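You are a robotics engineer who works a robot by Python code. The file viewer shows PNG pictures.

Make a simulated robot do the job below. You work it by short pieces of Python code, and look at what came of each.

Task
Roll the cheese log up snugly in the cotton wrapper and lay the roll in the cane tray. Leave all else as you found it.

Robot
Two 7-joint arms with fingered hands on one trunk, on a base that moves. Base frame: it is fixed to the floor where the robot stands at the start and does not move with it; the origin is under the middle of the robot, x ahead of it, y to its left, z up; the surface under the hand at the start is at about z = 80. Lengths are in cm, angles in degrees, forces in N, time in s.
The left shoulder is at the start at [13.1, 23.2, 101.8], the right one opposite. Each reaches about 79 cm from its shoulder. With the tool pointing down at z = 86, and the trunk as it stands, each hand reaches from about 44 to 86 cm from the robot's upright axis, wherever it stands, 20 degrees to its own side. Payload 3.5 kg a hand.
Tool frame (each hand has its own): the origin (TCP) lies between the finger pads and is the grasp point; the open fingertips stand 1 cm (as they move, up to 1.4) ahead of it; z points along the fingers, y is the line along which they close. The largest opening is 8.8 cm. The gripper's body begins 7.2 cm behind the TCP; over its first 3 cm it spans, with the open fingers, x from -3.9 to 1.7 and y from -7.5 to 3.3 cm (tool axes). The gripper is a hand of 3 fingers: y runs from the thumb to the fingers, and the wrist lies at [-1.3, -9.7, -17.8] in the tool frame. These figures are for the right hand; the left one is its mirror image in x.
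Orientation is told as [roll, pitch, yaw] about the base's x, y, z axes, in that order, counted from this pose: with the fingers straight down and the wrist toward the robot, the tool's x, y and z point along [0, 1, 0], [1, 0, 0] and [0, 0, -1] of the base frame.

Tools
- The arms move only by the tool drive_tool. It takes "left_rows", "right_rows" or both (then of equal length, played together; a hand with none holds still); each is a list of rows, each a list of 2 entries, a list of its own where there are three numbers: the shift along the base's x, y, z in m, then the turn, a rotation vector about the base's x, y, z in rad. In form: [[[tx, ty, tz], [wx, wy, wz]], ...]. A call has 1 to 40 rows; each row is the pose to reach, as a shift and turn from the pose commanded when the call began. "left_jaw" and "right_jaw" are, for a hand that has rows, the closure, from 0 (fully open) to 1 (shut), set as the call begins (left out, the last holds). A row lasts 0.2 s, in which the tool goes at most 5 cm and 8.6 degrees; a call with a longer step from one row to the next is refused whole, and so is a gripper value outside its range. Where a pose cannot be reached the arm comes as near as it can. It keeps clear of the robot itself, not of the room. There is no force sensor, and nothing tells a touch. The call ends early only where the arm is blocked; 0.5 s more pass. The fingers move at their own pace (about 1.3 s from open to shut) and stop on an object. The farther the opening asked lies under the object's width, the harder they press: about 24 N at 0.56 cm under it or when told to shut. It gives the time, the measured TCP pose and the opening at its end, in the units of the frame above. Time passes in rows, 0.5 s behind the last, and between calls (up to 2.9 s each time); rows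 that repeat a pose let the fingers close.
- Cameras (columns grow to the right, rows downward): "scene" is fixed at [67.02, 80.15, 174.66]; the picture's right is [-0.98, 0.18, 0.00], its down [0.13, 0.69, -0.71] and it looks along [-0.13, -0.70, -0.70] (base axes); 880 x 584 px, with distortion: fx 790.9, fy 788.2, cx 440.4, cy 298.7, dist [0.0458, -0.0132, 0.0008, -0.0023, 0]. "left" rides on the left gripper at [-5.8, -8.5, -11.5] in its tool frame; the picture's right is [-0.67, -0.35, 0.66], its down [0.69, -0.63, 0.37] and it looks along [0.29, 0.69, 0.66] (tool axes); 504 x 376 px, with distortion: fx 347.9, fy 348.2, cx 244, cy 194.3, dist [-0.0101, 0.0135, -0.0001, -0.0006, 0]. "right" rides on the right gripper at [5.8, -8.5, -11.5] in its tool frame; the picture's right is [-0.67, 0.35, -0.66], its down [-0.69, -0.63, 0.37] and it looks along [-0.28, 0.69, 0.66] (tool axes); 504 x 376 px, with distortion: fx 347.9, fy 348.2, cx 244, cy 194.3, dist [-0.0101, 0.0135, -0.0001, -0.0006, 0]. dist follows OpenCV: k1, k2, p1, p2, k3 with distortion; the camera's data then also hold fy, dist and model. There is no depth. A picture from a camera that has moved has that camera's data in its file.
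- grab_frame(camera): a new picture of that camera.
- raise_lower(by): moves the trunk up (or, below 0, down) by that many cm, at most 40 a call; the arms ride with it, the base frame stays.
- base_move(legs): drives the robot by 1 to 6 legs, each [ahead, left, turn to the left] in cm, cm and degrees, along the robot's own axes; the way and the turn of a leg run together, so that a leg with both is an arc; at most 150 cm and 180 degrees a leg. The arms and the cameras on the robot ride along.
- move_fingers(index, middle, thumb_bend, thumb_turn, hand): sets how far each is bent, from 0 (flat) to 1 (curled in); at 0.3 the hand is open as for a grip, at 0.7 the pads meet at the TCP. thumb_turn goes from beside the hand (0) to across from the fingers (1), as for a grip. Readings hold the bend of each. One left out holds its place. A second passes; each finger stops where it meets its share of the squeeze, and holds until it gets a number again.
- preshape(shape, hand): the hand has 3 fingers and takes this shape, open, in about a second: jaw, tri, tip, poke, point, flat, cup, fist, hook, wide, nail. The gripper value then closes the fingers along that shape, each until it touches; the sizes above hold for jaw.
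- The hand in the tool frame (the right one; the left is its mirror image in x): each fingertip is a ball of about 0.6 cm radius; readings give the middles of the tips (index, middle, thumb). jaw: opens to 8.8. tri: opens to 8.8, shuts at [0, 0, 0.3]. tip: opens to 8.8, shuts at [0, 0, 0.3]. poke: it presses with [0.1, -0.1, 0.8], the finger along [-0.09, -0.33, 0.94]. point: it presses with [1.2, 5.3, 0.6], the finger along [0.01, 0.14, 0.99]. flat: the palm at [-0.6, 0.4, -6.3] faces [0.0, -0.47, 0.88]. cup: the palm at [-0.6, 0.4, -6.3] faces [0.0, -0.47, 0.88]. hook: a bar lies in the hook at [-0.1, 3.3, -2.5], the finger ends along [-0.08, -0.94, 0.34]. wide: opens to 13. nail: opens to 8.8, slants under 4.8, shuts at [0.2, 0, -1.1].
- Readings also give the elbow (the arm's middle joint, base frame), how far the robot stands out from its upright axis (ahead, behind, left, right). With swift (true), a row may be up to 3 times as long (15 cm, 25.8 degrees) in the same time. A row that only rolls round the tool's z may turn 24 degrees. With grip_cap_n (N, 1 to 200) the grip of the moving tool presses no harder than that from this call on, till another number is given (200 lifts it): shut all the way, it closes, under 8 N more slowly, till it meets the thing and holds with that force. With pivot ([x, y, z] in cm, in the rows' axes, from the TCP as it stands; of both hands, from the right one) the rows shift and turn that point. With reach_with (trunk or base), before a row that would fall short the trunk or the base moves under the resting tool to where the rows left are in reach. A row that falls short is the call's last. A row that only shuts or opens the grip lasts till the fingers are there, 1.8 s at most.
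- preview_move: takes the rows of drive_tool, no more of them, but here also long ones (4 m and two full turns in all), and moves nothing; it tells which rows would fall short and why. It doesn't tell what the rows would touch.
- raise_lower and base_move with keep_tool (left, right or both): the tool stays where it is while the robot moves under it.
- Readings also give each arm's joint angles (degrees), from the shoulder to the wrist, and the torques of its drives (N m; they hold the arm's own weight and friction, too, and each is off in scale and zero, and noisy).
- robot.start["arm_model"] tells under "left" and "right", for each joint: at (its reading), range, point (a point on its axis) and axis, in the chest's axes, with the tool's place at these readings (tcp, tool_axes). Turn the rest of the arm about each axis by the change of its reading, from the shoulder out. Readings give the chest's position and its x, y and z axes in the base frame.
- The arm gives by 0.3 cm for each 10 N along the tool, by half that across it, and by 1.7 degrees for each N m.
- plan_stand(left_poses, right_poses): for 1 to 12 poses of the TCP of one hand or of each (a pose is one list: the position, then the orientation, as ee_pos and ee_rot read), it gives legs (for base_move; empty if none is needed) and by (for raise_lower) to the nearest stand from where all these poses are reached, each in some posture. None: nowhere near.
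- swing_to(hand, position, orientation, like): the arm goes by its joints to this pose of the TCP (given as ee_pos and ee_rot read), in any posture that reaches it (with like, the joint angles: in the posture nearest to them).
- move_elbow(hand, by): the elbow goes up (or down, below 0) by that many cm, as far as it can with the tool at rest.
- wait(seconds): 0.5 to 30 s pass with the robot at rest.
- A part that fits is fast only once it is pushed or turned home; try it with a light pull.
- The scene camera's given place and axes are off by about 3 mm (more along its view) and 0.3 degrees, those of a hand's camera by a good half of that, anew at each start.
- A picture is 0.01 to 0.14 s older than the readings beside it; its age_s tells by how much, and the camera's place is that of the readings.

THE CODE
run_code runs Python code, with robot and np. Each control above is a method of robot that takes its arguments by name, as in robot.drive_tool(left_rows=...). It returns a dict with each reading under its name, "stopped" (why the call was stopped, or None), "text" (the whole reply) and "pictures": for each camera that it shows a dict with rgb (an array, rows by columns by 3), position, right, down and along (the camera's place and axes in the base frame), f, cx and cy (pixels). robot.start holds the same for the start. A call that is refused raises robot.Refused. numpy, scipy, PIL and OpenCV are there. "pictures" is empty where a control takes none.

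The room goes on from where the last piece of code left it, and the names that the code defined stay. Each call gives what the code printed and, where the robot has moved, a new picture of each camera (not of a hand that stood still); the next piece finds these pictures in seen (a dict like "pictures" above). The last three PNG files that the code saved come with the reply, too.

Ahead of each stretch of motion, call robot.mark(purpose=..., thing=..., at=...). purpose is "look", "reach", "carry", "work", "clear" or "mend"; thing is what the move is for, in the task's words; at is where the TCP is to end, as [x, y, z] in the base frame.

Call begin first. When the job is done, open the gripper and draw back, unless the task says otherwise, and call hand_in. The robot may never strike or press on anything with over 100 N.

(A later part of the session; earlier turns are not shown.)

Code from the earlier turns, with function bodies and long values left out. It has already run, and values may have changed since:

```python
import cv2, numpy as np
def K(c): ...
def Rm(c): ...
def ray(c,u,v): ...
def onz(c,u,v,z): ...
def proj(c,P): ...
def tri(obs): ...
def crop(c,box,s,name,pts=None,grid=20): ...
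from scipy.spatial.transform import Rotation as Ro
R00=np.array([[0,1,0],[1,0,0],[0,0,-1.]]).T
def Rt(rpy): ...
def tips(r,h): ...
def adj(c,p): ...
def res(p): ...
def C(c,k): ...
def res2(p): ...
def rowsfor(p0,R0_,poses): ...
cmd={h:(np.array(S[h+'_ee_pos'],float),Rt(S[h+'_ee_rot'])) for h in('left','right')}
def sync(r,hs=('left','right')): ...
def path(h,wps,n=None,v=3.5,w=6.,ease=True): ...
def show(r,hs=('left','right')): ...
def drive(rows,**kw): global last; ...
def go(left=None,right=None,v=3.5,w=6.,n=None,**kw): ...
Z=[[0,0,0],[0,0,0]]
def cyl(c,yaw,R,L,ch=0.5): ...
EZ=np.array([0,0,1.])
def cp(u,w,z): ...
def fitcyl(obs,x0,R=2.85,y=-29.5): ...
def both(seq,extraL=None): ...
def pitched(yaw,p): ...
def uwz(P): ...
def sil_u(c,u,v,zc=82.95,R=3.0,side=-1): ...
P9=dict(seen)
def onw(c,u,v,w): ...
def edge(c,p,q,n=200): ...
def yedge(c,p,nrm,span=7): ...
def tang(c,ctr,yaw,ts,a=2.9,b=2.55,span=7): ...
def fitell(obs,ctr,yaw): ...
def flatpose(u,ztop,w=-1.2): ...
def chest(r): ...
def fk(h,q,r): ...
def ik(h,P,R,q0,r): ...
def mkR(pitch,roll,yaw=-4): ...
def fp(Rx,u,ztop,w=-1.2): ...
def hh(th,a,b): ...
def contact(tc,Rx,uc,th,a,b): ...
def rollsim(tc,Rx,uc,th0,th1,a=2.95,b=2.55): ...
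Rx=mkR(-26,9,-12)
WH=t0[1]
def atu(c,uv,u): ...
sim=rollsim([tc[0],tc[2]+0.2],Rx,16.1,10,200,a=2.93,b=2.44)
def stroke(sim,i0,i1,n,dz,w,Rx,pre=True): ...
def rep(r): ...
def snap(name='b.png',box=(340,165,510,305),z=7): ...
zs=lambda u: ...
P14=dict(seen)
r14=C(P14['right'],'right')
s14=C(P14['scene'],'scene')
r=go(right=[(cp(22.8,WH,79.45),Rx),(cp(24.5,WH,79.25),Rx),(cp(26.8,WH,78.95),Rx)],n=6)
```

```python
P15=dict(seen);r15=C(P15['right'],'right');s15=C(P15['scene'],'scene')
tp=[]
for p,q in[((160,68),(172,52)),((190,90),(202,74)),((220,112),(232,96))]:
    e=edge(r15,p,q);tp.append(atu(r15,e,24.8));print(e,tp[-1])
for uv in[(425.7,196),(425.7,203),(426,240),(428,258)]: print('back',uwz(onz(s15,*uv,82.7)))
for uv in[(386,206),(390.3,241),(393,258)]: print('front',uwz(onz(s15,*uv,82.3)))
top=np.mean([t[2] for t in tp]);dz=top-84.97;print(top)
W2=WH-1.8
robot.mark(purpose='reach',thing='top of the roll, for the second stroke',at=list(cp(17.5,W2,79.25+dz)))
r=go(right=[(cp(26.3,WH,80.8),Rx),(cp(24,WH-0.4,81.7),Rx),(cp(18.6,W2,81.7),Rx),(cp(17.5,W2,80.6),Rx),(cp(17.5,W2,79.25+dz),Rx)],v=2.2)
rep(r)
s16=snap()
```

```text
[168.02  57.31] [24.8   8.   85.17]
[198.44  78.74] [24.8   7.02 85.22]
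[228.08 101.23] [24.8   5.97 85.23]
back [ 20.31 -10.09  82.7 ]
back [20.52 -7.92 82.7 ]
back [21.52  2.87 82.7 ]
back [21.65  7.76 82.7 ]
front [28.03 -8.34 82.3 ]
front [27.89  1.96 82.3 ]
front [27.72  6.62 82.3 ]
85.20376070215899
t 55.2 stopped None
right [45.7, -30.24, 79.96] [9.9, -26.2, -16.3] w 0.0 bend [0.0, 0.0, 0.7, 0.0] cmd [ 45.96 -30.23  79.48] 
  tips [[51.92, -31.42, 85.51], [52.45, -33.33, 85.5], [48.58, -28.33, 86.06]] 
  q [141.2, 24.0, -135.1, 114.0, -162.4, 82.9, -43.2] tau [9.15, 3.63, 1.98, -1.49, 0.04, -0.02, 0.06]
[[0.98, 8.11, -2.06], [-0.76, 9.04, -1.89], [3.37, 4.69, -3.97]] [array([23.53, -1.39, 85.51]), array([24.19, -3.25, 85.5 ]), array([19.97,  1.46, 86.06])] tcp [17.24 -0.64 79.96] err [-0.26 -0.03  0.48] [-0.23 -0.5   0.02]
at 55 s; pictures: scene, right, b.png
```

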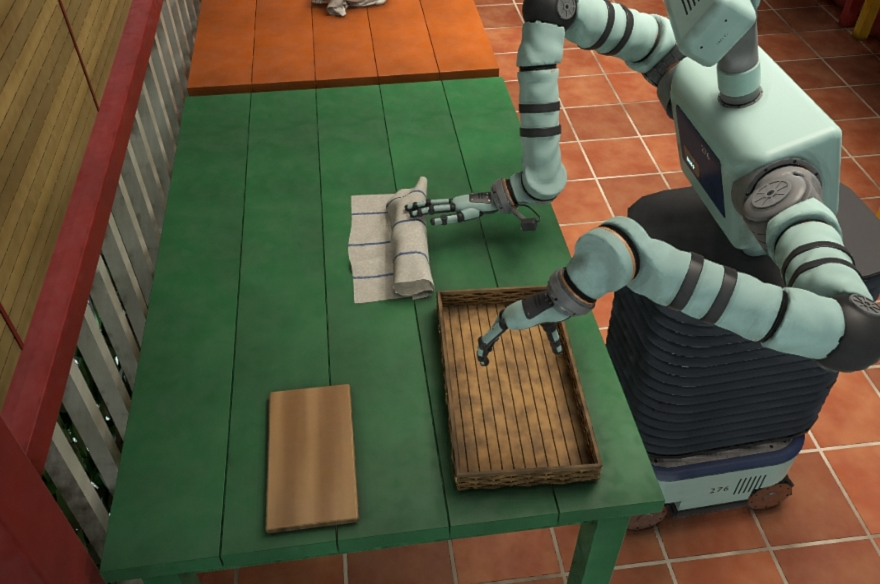

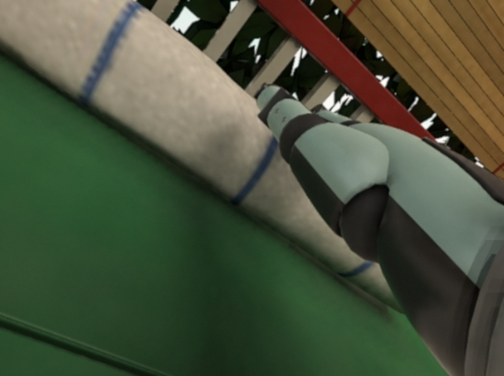

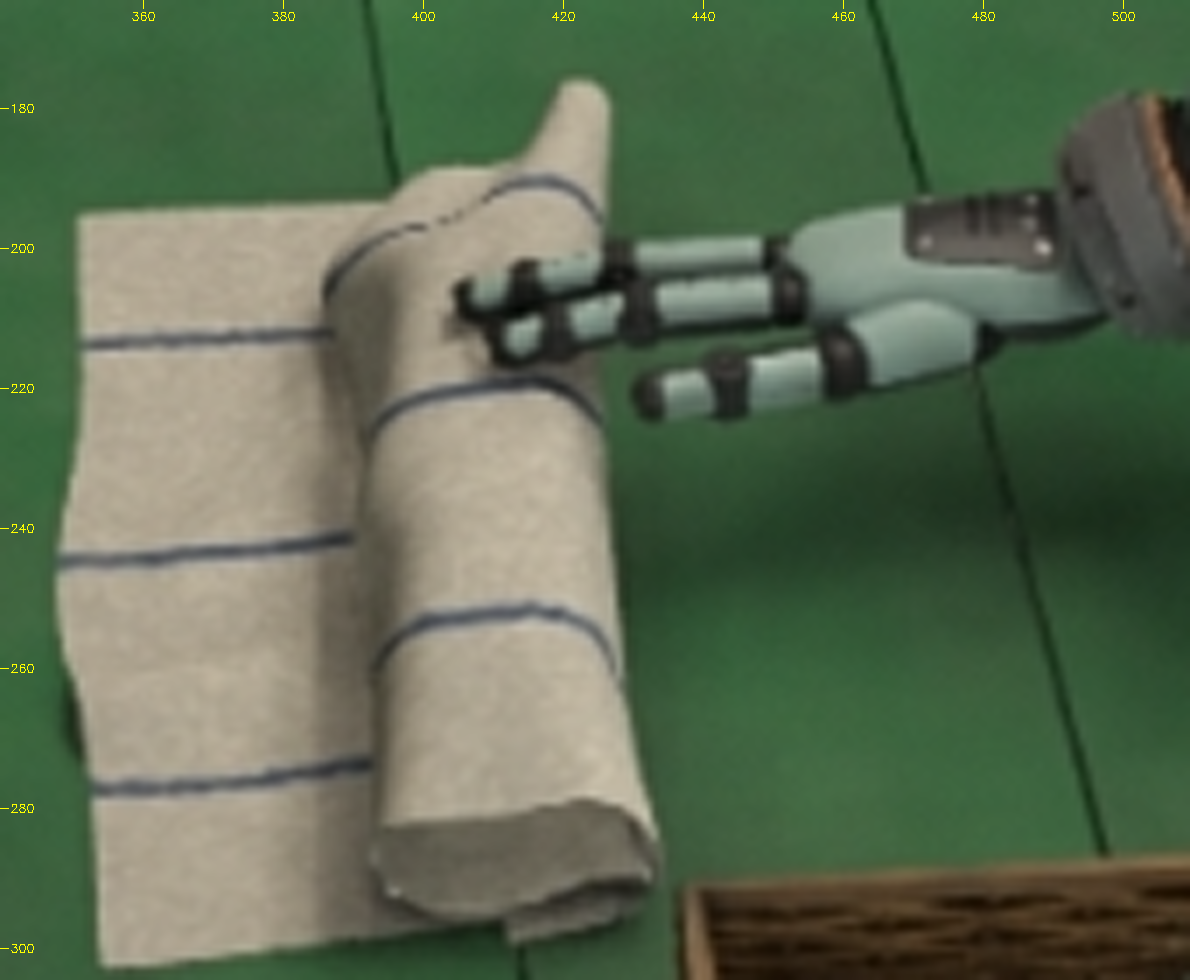

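```python
robot.mark(purpose='work',thing='roll the cheese log up in the cotton wrapper',at=list(cp(35,W2,79.2)))
r=go(right=[(cp(19.5,W2,79.4),Rx),(cp(22,W2,79.5),Rx),(cp(25.5,W2,79.8),Rx),(cp(27.5,W2,79.85),Rx)],n=10)
rep(r)
s17=snap(box=(320,165,490,310))
```

```text
t 57.7 stopped None
right [55.84, -30.8, 80.31] [10.1, -26.0, -16.4] w 8.03 bend [0.01, 0.0, 0.32, 0.02] cmd [ 55.94 -30.93  79.85] 
  tips [[61.98, -31.95, 85.88], [62.5, -34.03, 85.38], [58.85, -28.86, 86.54]] 
  q [133.8, 26.9, -134.2, 92.3, -157.1, 66.5, -52.2] tau [8.7, 2.63, 1.47, -0.26, 0.67, -0.23, -0.19]
[[1.02, 8.03, -2.13], [-0.96, 8.78, -1.55], [3.47, 4.83, -4.03]] [array([33.6 , -1.21, 85.88]), array([34.26, -3.25, 85.38]), array([30.25,  1.65, 86.54])] tcp [27.39 -0.49 80.31] err [-0.11  0.12  0.46] [-0.01 -0.36  0.01]
at 58 s; pictures: scene, right, b.png
```

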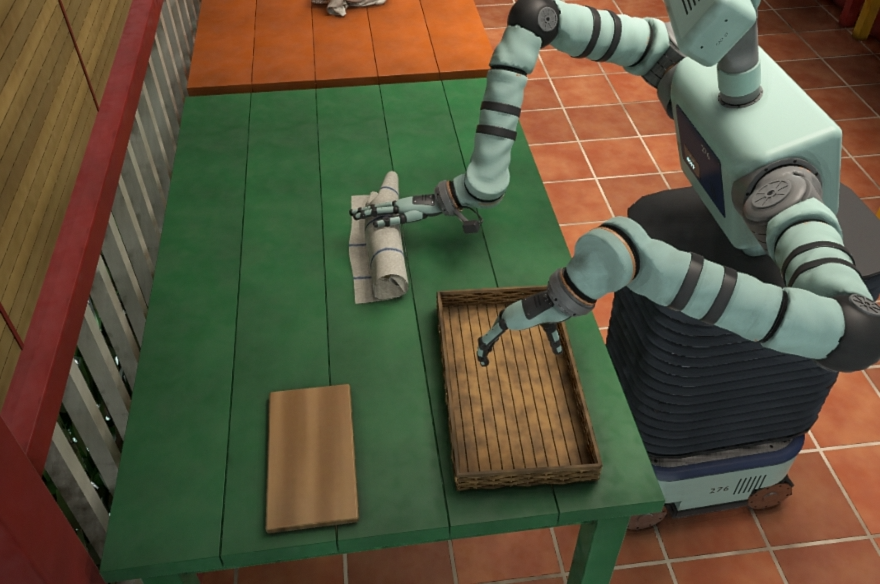

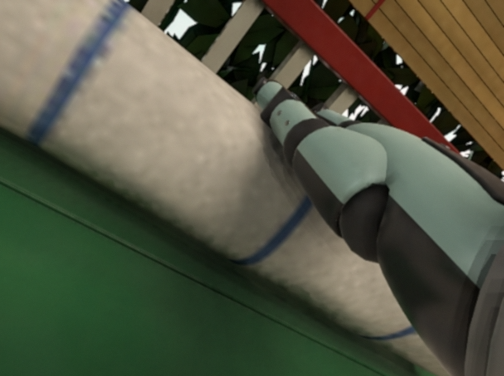

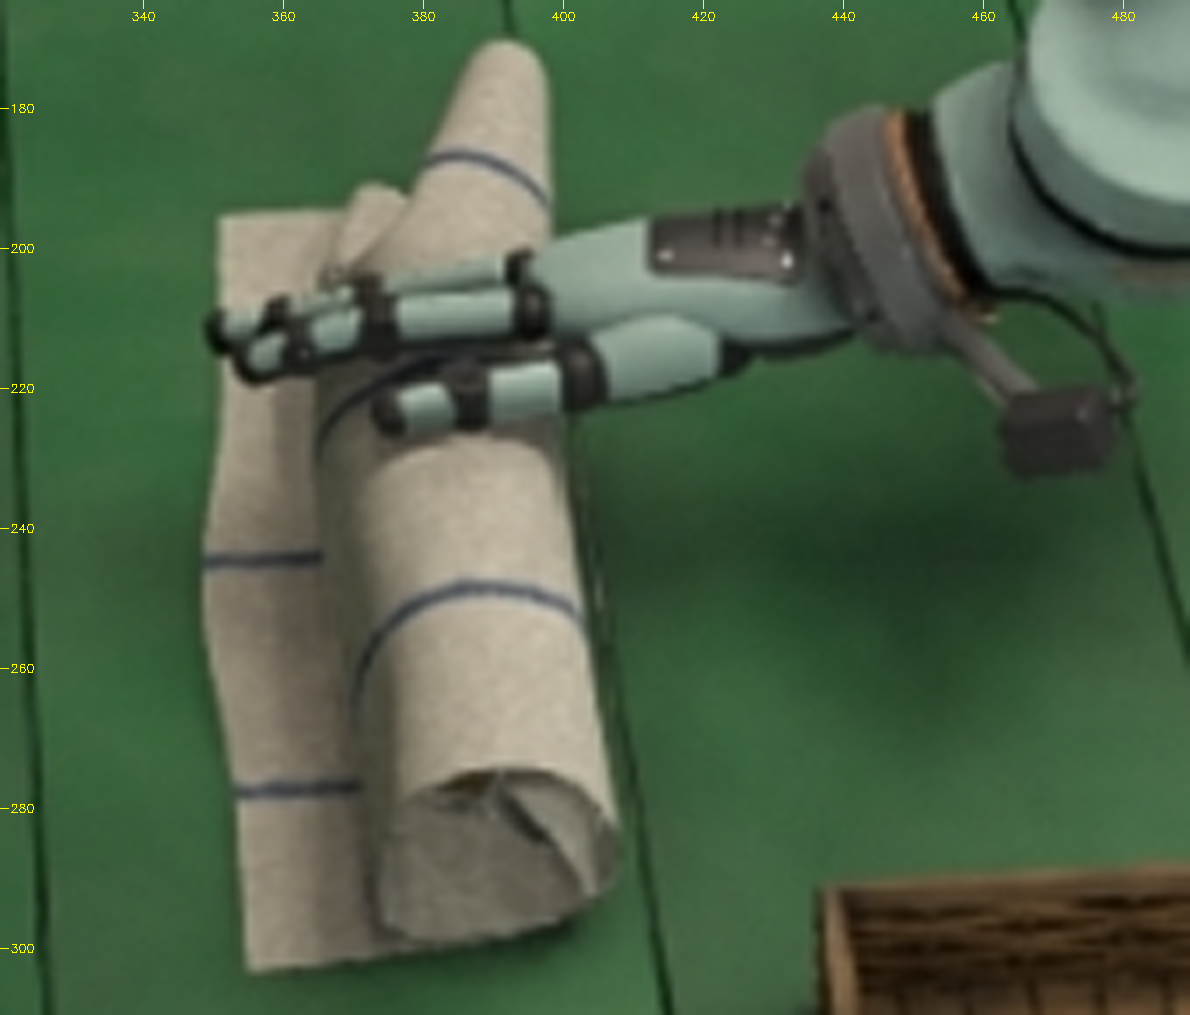

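```python
r=go(right=[(cp(30,W2,79.85),Rx),(cp(32.5,W2,79.6),Rx),(cp(35.3,W2,79.2),Rx)],n=8)
rep(r)
s18=snap(box=(310,160,480,310))
```

```text
t 60.2 stopped None
right [63.52, -31.44, 79.8] [10.0, -25.6, -16.4] w 8.03 bend [0.01, 0.0, 0.7, 0.0] cmd [ 63.72 -31.47  79.2 ] 
  tips [[69.7, -32.6, 85.32], [70.37, -34.66, 85.0], [66.43, -29.64, 85.92]] 
  q [125.2, 24.6, -131.8, 69.4, -148.5, 52.9, -62.2] tau [10.29, 2.44, 2.24, -1.41, 0.12, -0.35, -0.17]
[[1.02, 8.03, -2.13], [-0.88, 8.99, -1.64], [3.3, 4.7, -4.02]] [array([41.35, -1.32, 85.32]), array([42.15, -3.32, 85.  ]), array([37.87,  1.41, 85.92])] tcp [35.1  -0.59 79.8 ] err [-0.2   0.02  0.6 ] [ 0.02  0.05 -0.03]
at 60 s; pictures: scene, right, b.png
```

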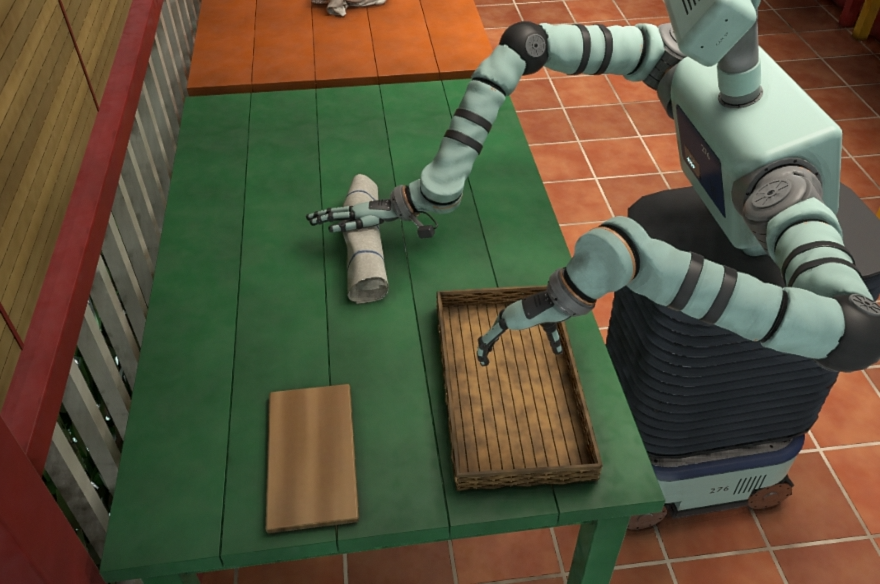

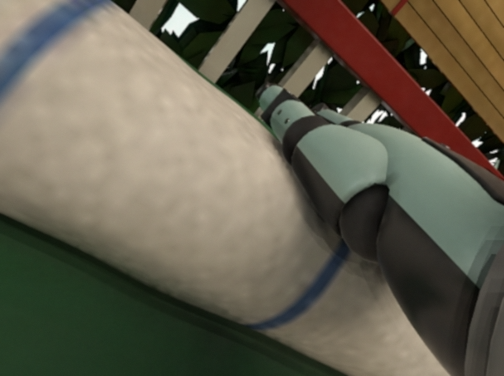

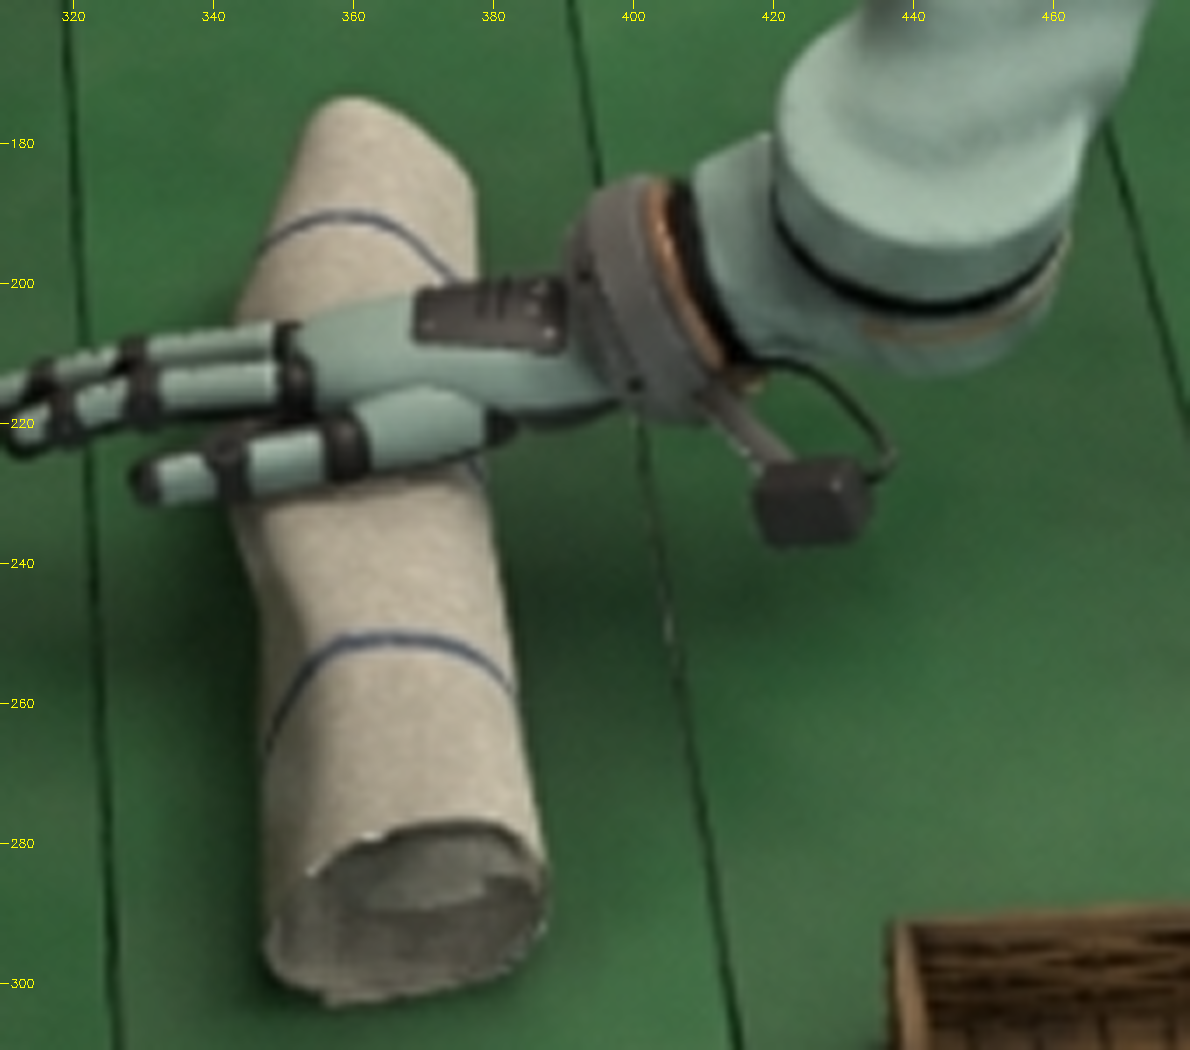

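```python
g=robot.grab_frame(camera='scene');s18=C(g['pictures']['scene'],'scene')
r18=C(robot.grab_frame(camera='right')['pictures']['right'],'right')
print('cmd',{h:(cmd[h][0],Ro.from_matrix(cmd[h][1]@R00.T).as_euler('xyz',degrees=True)) for h in cmd})
for uv in[(377.6,192),(378,200),(380,236),(383.5,258),(387.5,286)]: print('back',uwz(onz(s18,*uv,82.7)))
for uv in[(343,204),(342.3,232),(346.5,250),(347.3,268),(347.2,292)]: print('front',uwz(onz(s18,*uv,82.4)))
print('ends',uwz(onz(s18,359,173.3,85.3)),uwz(onz(s18,358,190,85.4)),uwz(onz(s18,366,251,85.4)),uwz(onz(s18,374,277,85.2)),uwz(onz(s18,356,302.7,80.1)),uwz(onz(s18,368,301.5,80.1)))
for p,q in[((150,46),(162,30)),((180,68),(192,52)),((210,92),(222,76))]:
    e=edge(r18,p,q);print(e,atu(r18,e,33.2))
for n,(u,v) in dict(t1=(436.5,291),t2=(455,474),t3=(601.5,464),t4=(554.5,286)).items(): print(n,onz(s18,u,v,84))
crop(s18,(420,270,620,500),5,'a.png')
crop(s18,(325,160,410,315),8,'b.png',grid=10)
```

```text
cmd {'left': (array([44., 12., 95.]), array([ 0.,  0., -4.])), 'right': (array([ 63.72, -31.47,  79.2 ]), array([  9.99, -25.66, -16.36]))}
back [ 29.37 -12.36  82.7 ]
back [29.43 -9.84 82.7 ]
back [29.66  0.83 82.7 ]
back [29.39  6.89 82.7 ]
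back [29.14 14.09 82.7 ]
front [36.08 -9.72 82.4 ]
front [36.4  -1.42 82.4 ]
front [35.78  3.68 82.4 ]
front [35.76  8.47 82.4 ]
front [35.94 14.48 82.4 ]
ends [ 32.63 -15.22  85.3 ] [33.02 -9.77 85.4 ] [32.3  7.8 85.4] [31.27 14.3  85.2 ] [34.66 14.87 80.1 ] [32.63 14.81 80.1 ]
[156.63  37.16] [33.2   6.48 85.58]
[184.04  62.61] [33.2   5.57 85.49]
[213.92  86.77] [33.2   4.56 85.48]
t1 [ 50.92 -12.36  84.  ]
t2 [54.66 22.75 84.  ]
t3 [34.96 24.74 84.  ]
t4 [ 31.4 -10.   84. ]
at 61 s; pictures: a.png, b.png
```

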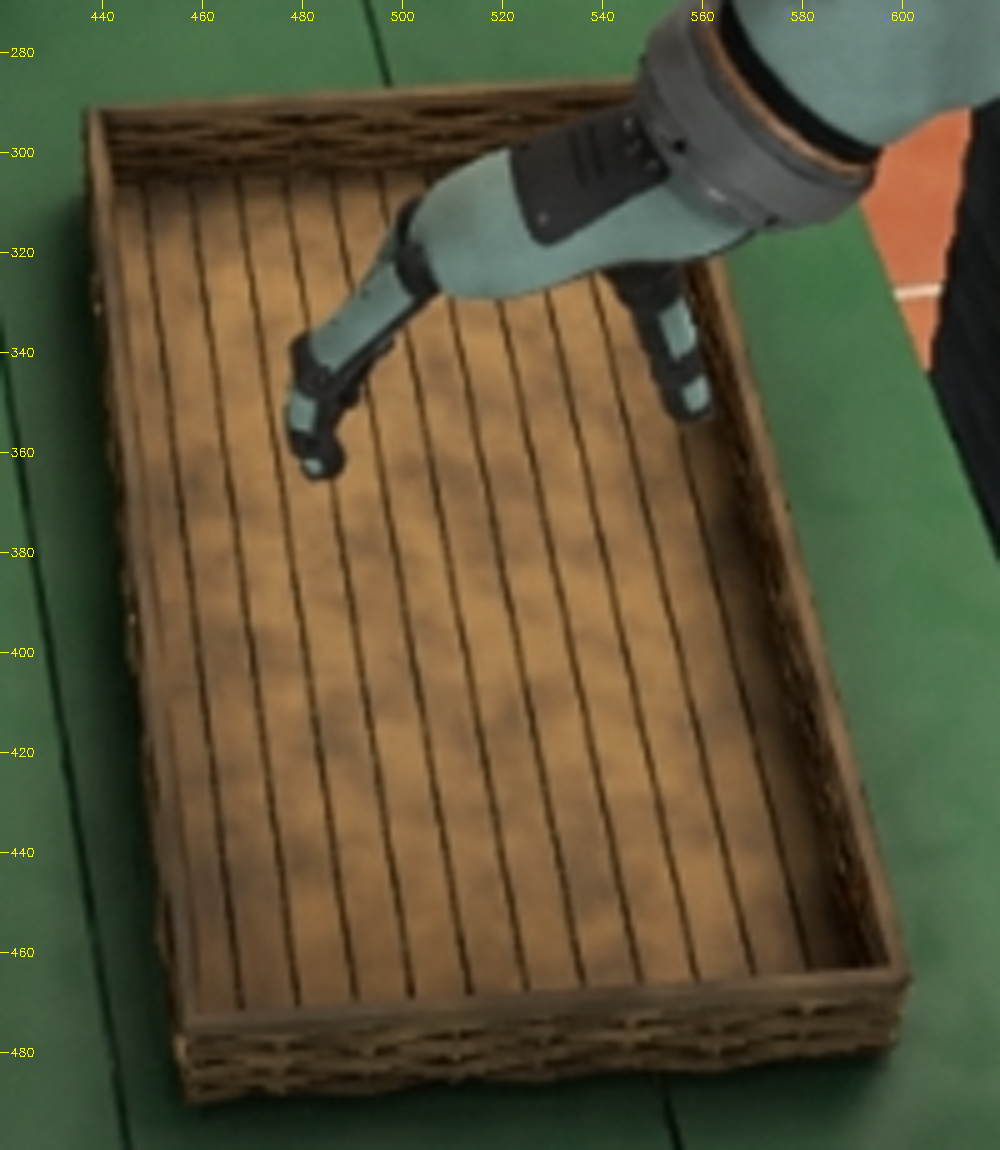

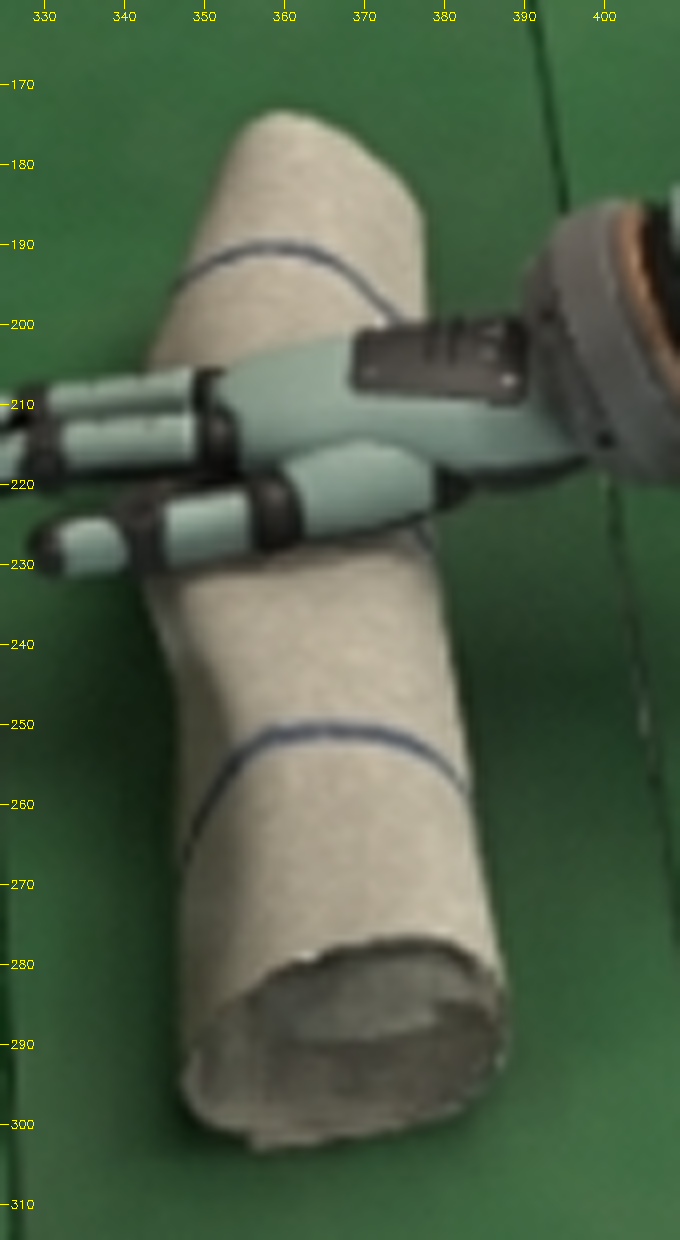

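```python
l9=C(P9['left'],'left');crop(l9,(240,80,504,376),4,'a.png')
Rw=[(cp(35,W2-0.5,82),Rx),(cp(30,-9,87.5),mkR(-20,6,-10)),(np.array([46,-54,95.]),Rt([0,-4,-4]))]
Lw=[(np.array([52,-6,95.5]),Rt([0,0,-4])),(cp(32,3,93),Rt([0,0,-4])),(cp(32.8,-0.4,89.5),Rt([0,0,-4]))]
n=17;lr=path('left',Lw,n=n);rr=path('right',Rw,n=n-4);rr=rr+[rr[-1]]*4
pv=robot.preview_move(left_rows=lr,right_rows=rr)['text'];print(pv)
print(max(np.linalg.norm(np.diff([x[0] for x in lr],axis=0),axis=1)),max(np.linalg.norm(np.diff([x[0] for x in rr],axis=0),axis=1)))
if pv.startswith('every'):
    robot.mark(purpose='reach',thing='the roll',at=list(cp(32.7,-0.4,82.4)))
    r=drive({'left':lr,'right':rr})
    s19=snap(box=(310,160,480,310))
```

```text
every row is in reach
left fingertips at the last pose, as now bent (base frame): [[66.1, -31.8, 89.3], [66.2, -30.4, 89.2], [56.2, -30.6, 89.4]]
right fingertips at the last pose, as now bent (base frame): [[53.8, -53.5, 97.9], [54.6, -55.5, 97.4], [50.7, -50.9, 99.5]]
0.03749873045556601 0.03459545450807389
t 65.4 stopped None
left [61.59, -31.06, 89.5] [0.0, 0.1, -4.0] w 8.3 bend [0.3, 0.3, 0.34, 0.98] cmd [ 61.24 -31.09  89.5 ] 
  tips [[66.4, -31.81, 89.22], [66.54, -30.52, 89.18], [56.6, -30.75, 89.38]] 
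  q [114.5, 10.3, -56.8, 27.6, 77.7, -82.9, 62.4] tau [21.33, 5.94, 3.05, 0.92, -0.2, 0.42, -0.1]
right [45.95, -53.94, 95.14] [0.1, -4.0, -3.8] w 8.03 bend [0.01, 0.0, 0.7, 0.0] cmd [ 46. -54.  95.] 
  tips [[53.93, -53.5, 97.75], [54.73, -55.41, 97.4], [50.62, -50.85, 99.38]] 
  q [148.6, 87.1, -121.6, 113.3, -118.4, 64.9, -134.5] tau [8.5, -3.16, 6.07, -2.52, -0.29, -0.29, -0.01]
at 65 s; pictures: scene, right, left, a.png, b.png
```

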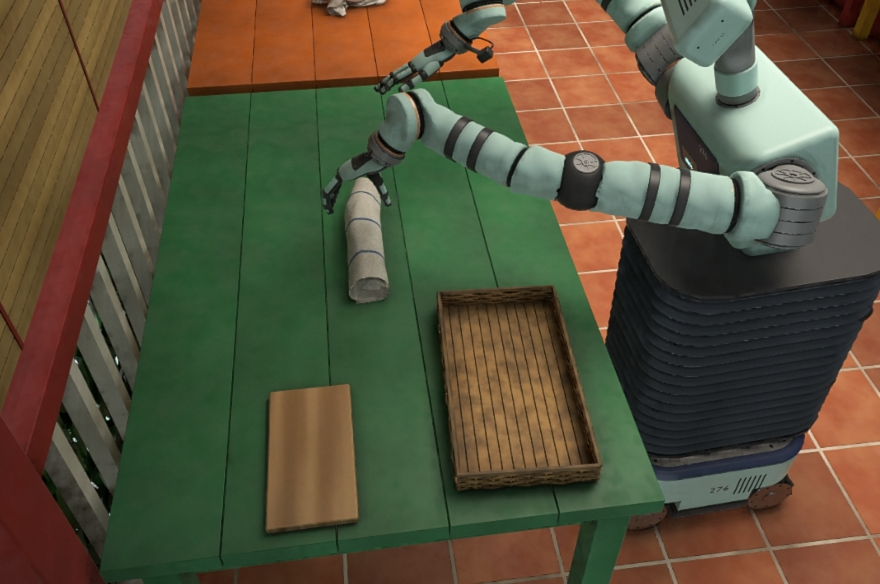

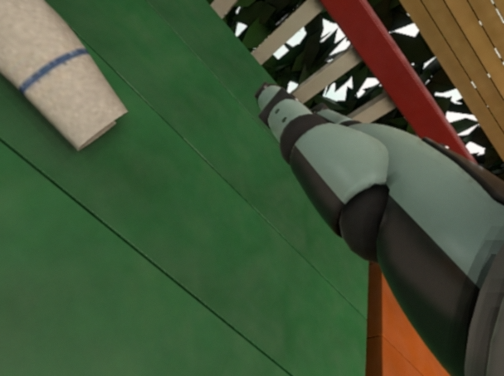

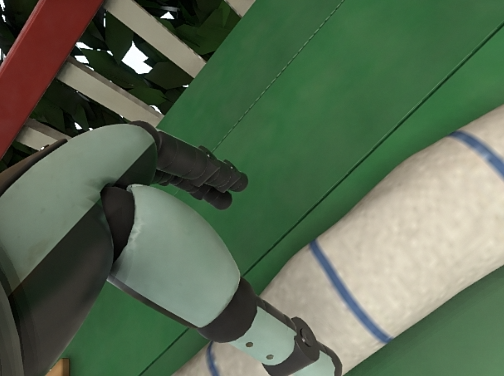

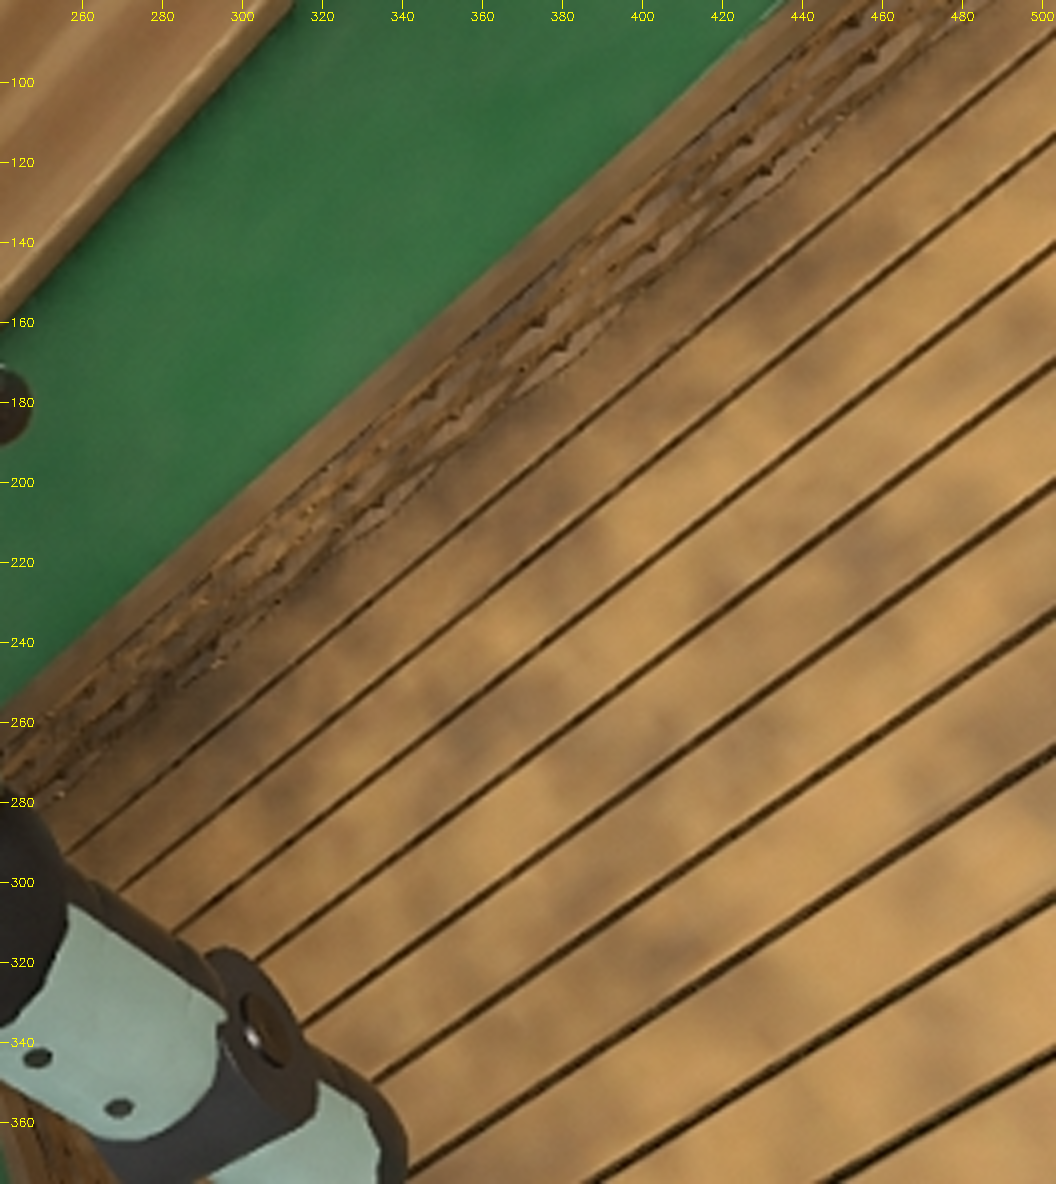

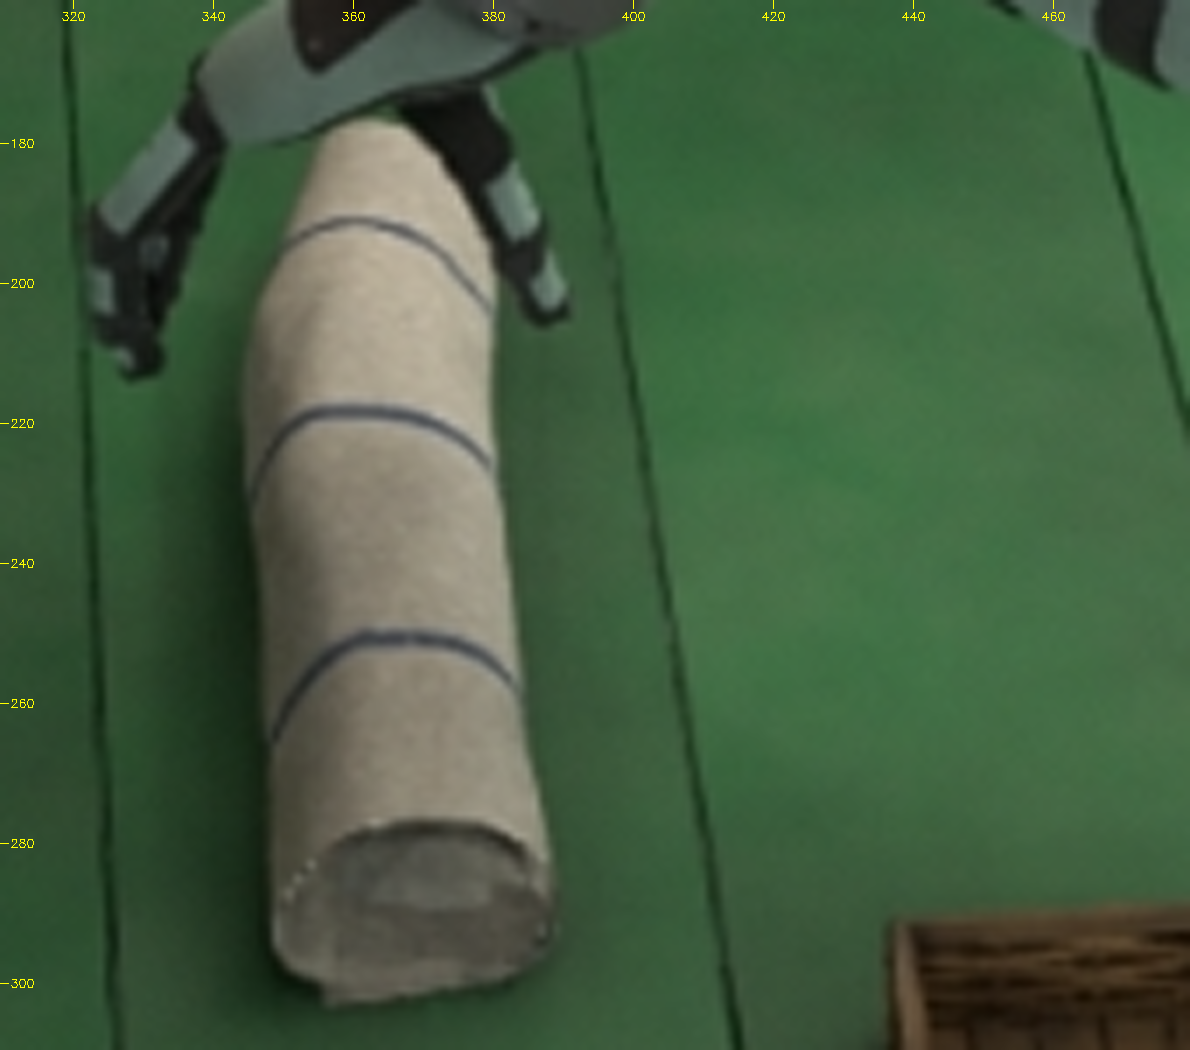

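```python
P19=dict(seen);l19=C(P19['left'],'left');s19=C(P19['scene'],'scene')
for uv in[(380,205),(380.3,226),(382.3,244),(384,259)]: print('back',uwz(onz(s19,*uv,82.7)))
for uv in[(346,205),(344.3,216),(345,232),(347.3,250),(348,268)]: print('front',uwz(onz(s19,*uv,82.5)))
# tray frame
ty=np.radians(-6);TU=np.array([np.cos(ty),np.sin(ty),0]);TW=np.array([-np.sin(ty),np.cos(ty),0]);TC=np.array([42.99,6.28,0])
def tuv(P): P=np.array(P)-TC;return np.array([P@TU,P@TW,P[2]])
def tp_(u,w,z): return TC+u*TU+w*TW+z*EZ
def linez(c1,a,b,c2,p):
    o1,d1=ray(c1,*a);_,d2=ray(c1,*b);n=np.cross(d1,d2);o,d=ray(c2,*p);return tuv(o+d*((o1-o)@n)/(d@n))
print('rim outer',linez(s19,(436.8,295),(455,472),l9,(340,168)))
for a,b,p in[((448.3,306),(468,470.5),(380,190)),((457.6,305.5),(479.3,470),(380,213)),((467,305),(490.7,469.3),(380,238)),((476.5,304.5),(502,468.5),(380,265)),((486,304),(513.5,468),(380,293))]: print('slat',linez(s19,a,b,l9,p))
crop(s19,(425,275,615,500),5,'a.png',proj(s19,[tp_(u,w,z) for u in(-9.8,9.8) for w in(-17.6,17.6) for z in(80,84)]))
R4=Rt([0,0,-4]);R6=Rt([0,0,-6])
seq=[(cp(32.3,-0.4,82.4),R4),(cp(31.5,0,88),R4),(np.array([56,-18,92.5]),R4),(tp_(6,-2,91),R6),(tp_(5,0,87),R6),(tp_(-1,0,83.2),R6),(tp_(-1,0,95),R6)]
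print(robot.preview_move(left_rows=rowsfor(*cmd['left'],seq))['text'])
```

```text
back [29.14 -8.26 82.7 ]
back [29.44 -2.01 82.7 ]
back [29.38  3.1  82.7 ]
back [29.32  7.16 82.7 ]
front [35.52 -9.22 82.5 ]
front [35.92 -5.92 82.5 ]
front [35.91 -1.24 82.5 ]
front [35.63  3.81 82.5 ]
front [35.64  8.59 82.5 ]
rim outer [ 9.82  1.98 83.52]
slat [ 7.82  0.97 80.44]
slat [ 6.24  2.16 80.41]
slat [ 4.64  3.39 80.32]
slat [ 3.01  4.66 80.16]
slat [ 1.38  5.91 80.06]
every row is in reach
left fingertips at the last pose, as now bent (base frame): [[46.8, 5.5, 94.8], [46.9, 6.9, 94.7], [37.0, 7.0, 94.9]]
at 65 s; pictures: scene, a.png
```

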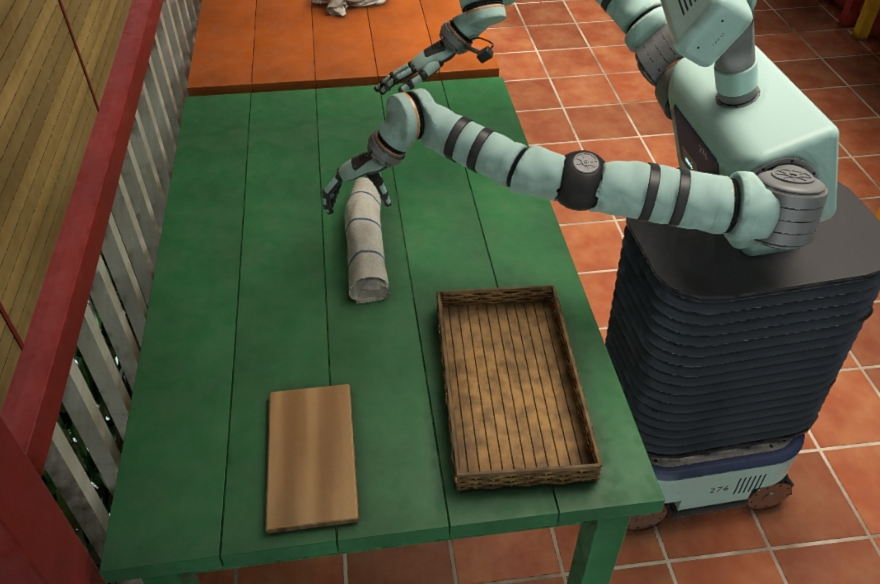

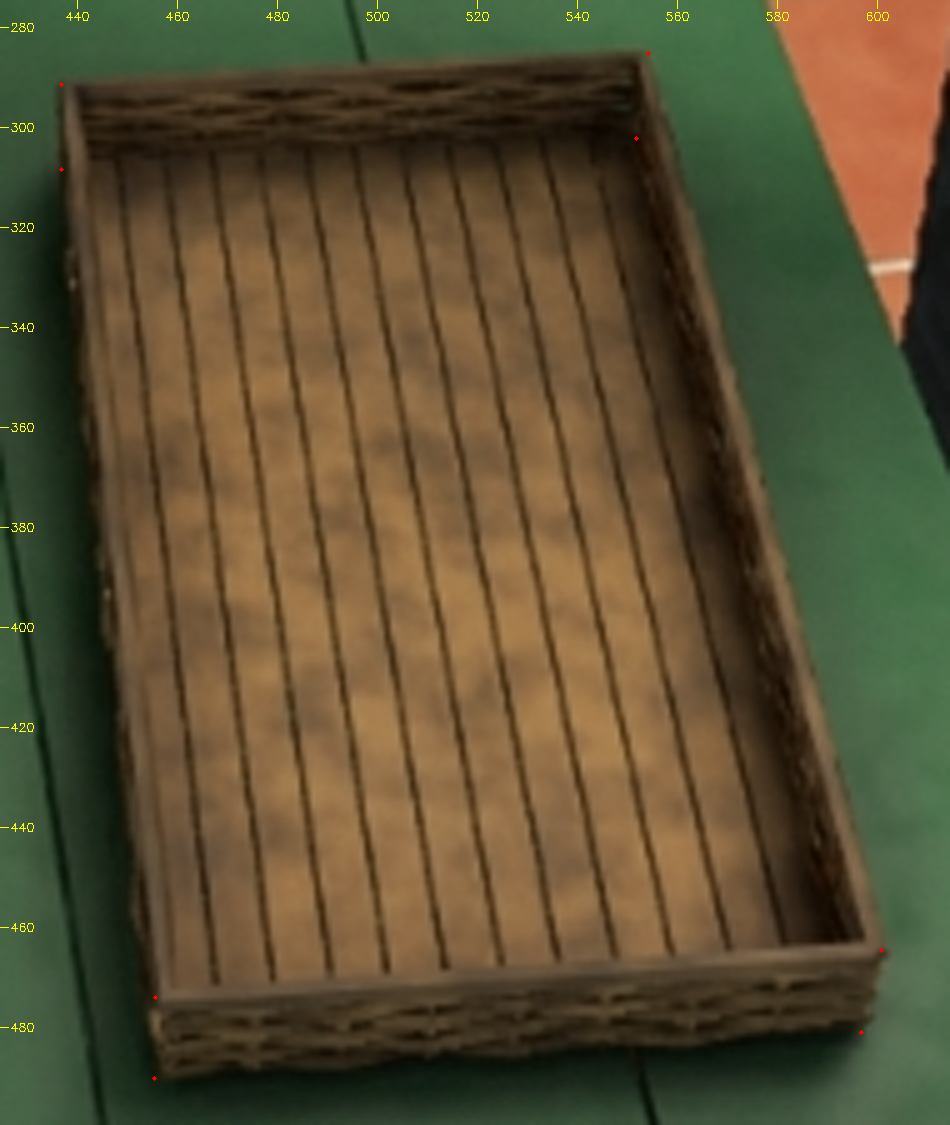

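```python
r=go(left=[(cp(32.3,-0.35,82.3),R4)],v=2.5)
r=drive({'left':[Z]},left_jaw=1.0,grip_cap_n=17)
print(r['left_fingertips'],uwz(r['left_ee_pos']))
s20=snap(box=(310,160,480,310))
```

```text
t 67.3 stopped None
left [60.78, -30.85, 82.45] [0.0, 0.1, -4.0] w 8.3 bend [0.3, 0.3, 0.34, 0.98] cmd [ 60.75 -31.    82.3 ] 
  tips [[65.59, -31.6, 82.17], [65.73, -30.31, 82.13], [55.79, -30.54, 82.33]] 
  q [106.4, 12.8, -62.2, 37.5, 73.9, -78.4, 68.6] tau [21.11, 4.73, 3.95, 0.35, -0.15, 0.4, -0.15]
t 68.8 stopped None
left [60.79, -30.88, 82.42] [0.0, 0.2, -4.0] w 5.66 bend [0.44, 0.44, 0.44, 0.99] cmd [ 60.75 -31.    82.3 ] 
  tips [[64.19, -31.69, 82.1], [64.22, -30.26, 81.97], [57.11, -30.61, 82.25]] 
  q [106.4, 12.7, -62.1, 37.3, 74.0, -78.4, 68.5] tau [21.46, 5.02, 3.66, 0.83, -0.18, 0.39, -0.06]
[[-0.57, 3.45, 0.31], [0.86, 3.38, 0.44], [0.01, -3.69, 0.18]] [32.33 -0.23 82.42]
at 69 s; pictures: scene, left, b.png
```

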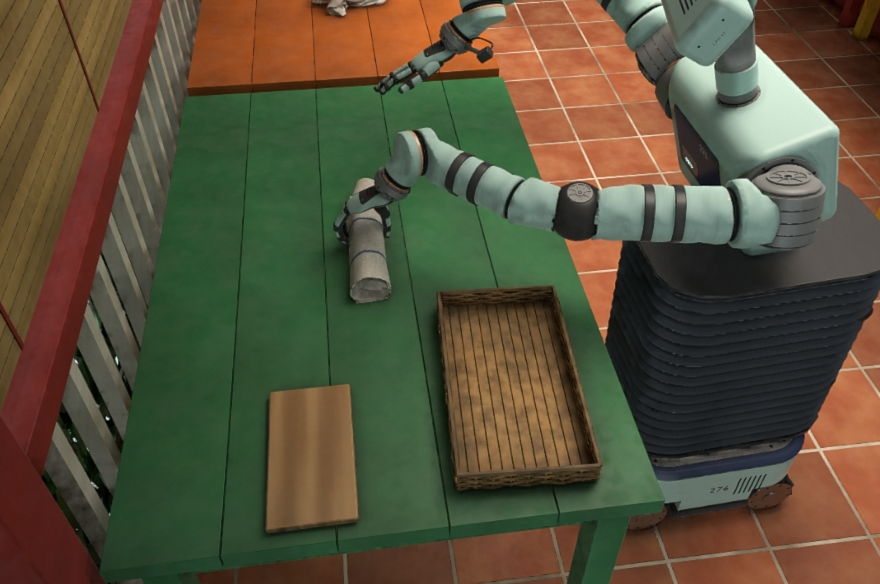

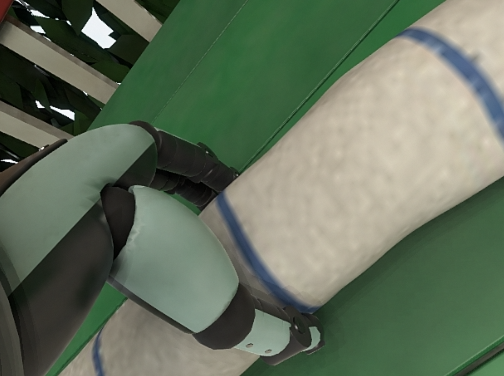

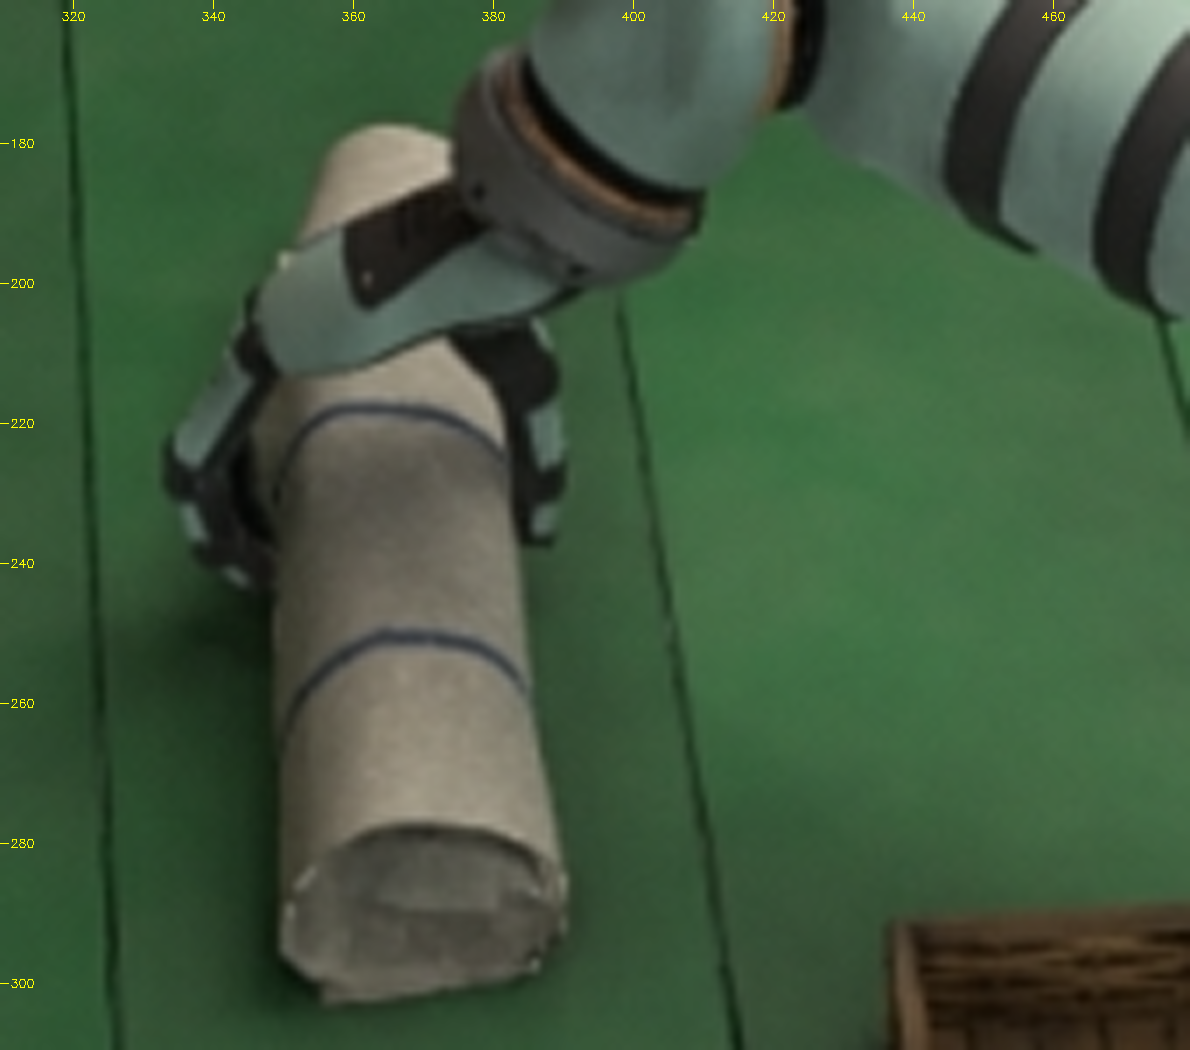

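```python
robot.mark(purpose='carry',thing='the roll into the cane tray',at=list(tp_(-1,-0.2,82.9)))
r=go(left=[(cp(32.1,-0.3,85),R4),(cp(30.6,0.5,89),R4),(cp(28.5,3,91.5),R4)],v=2.0)
print(r['left_fingertips'])
s21=snap(box=(320,130,490,310))
```

```text
t 71.5 stopped None
left [57.22, -27.18, 91.53] [0.0, 0.1, -4.0] w 1.09 bend [0.69, 0.67, 0.62, 1.0] cmd [ 57.19 -27.4   91.5 ] 
  tips [[57.77, -27.71, 91.14], [58.35, -26.37, 91.2], [55.72, -27.02, 91.32]] 
  q [107.8, 26.8, -56.6, 62.1, 83.5, -98.6, 81.3] tau [20.5, 5.27, 5.3, 0.68, -0.32, 0.24, -0.04]
[[-0.49, 0.59, 0.39], [0.89, 1.07, 0.33], [0.05, -1.51, 0.21]]
at 72 s; pictures: scene, left, b.png
```

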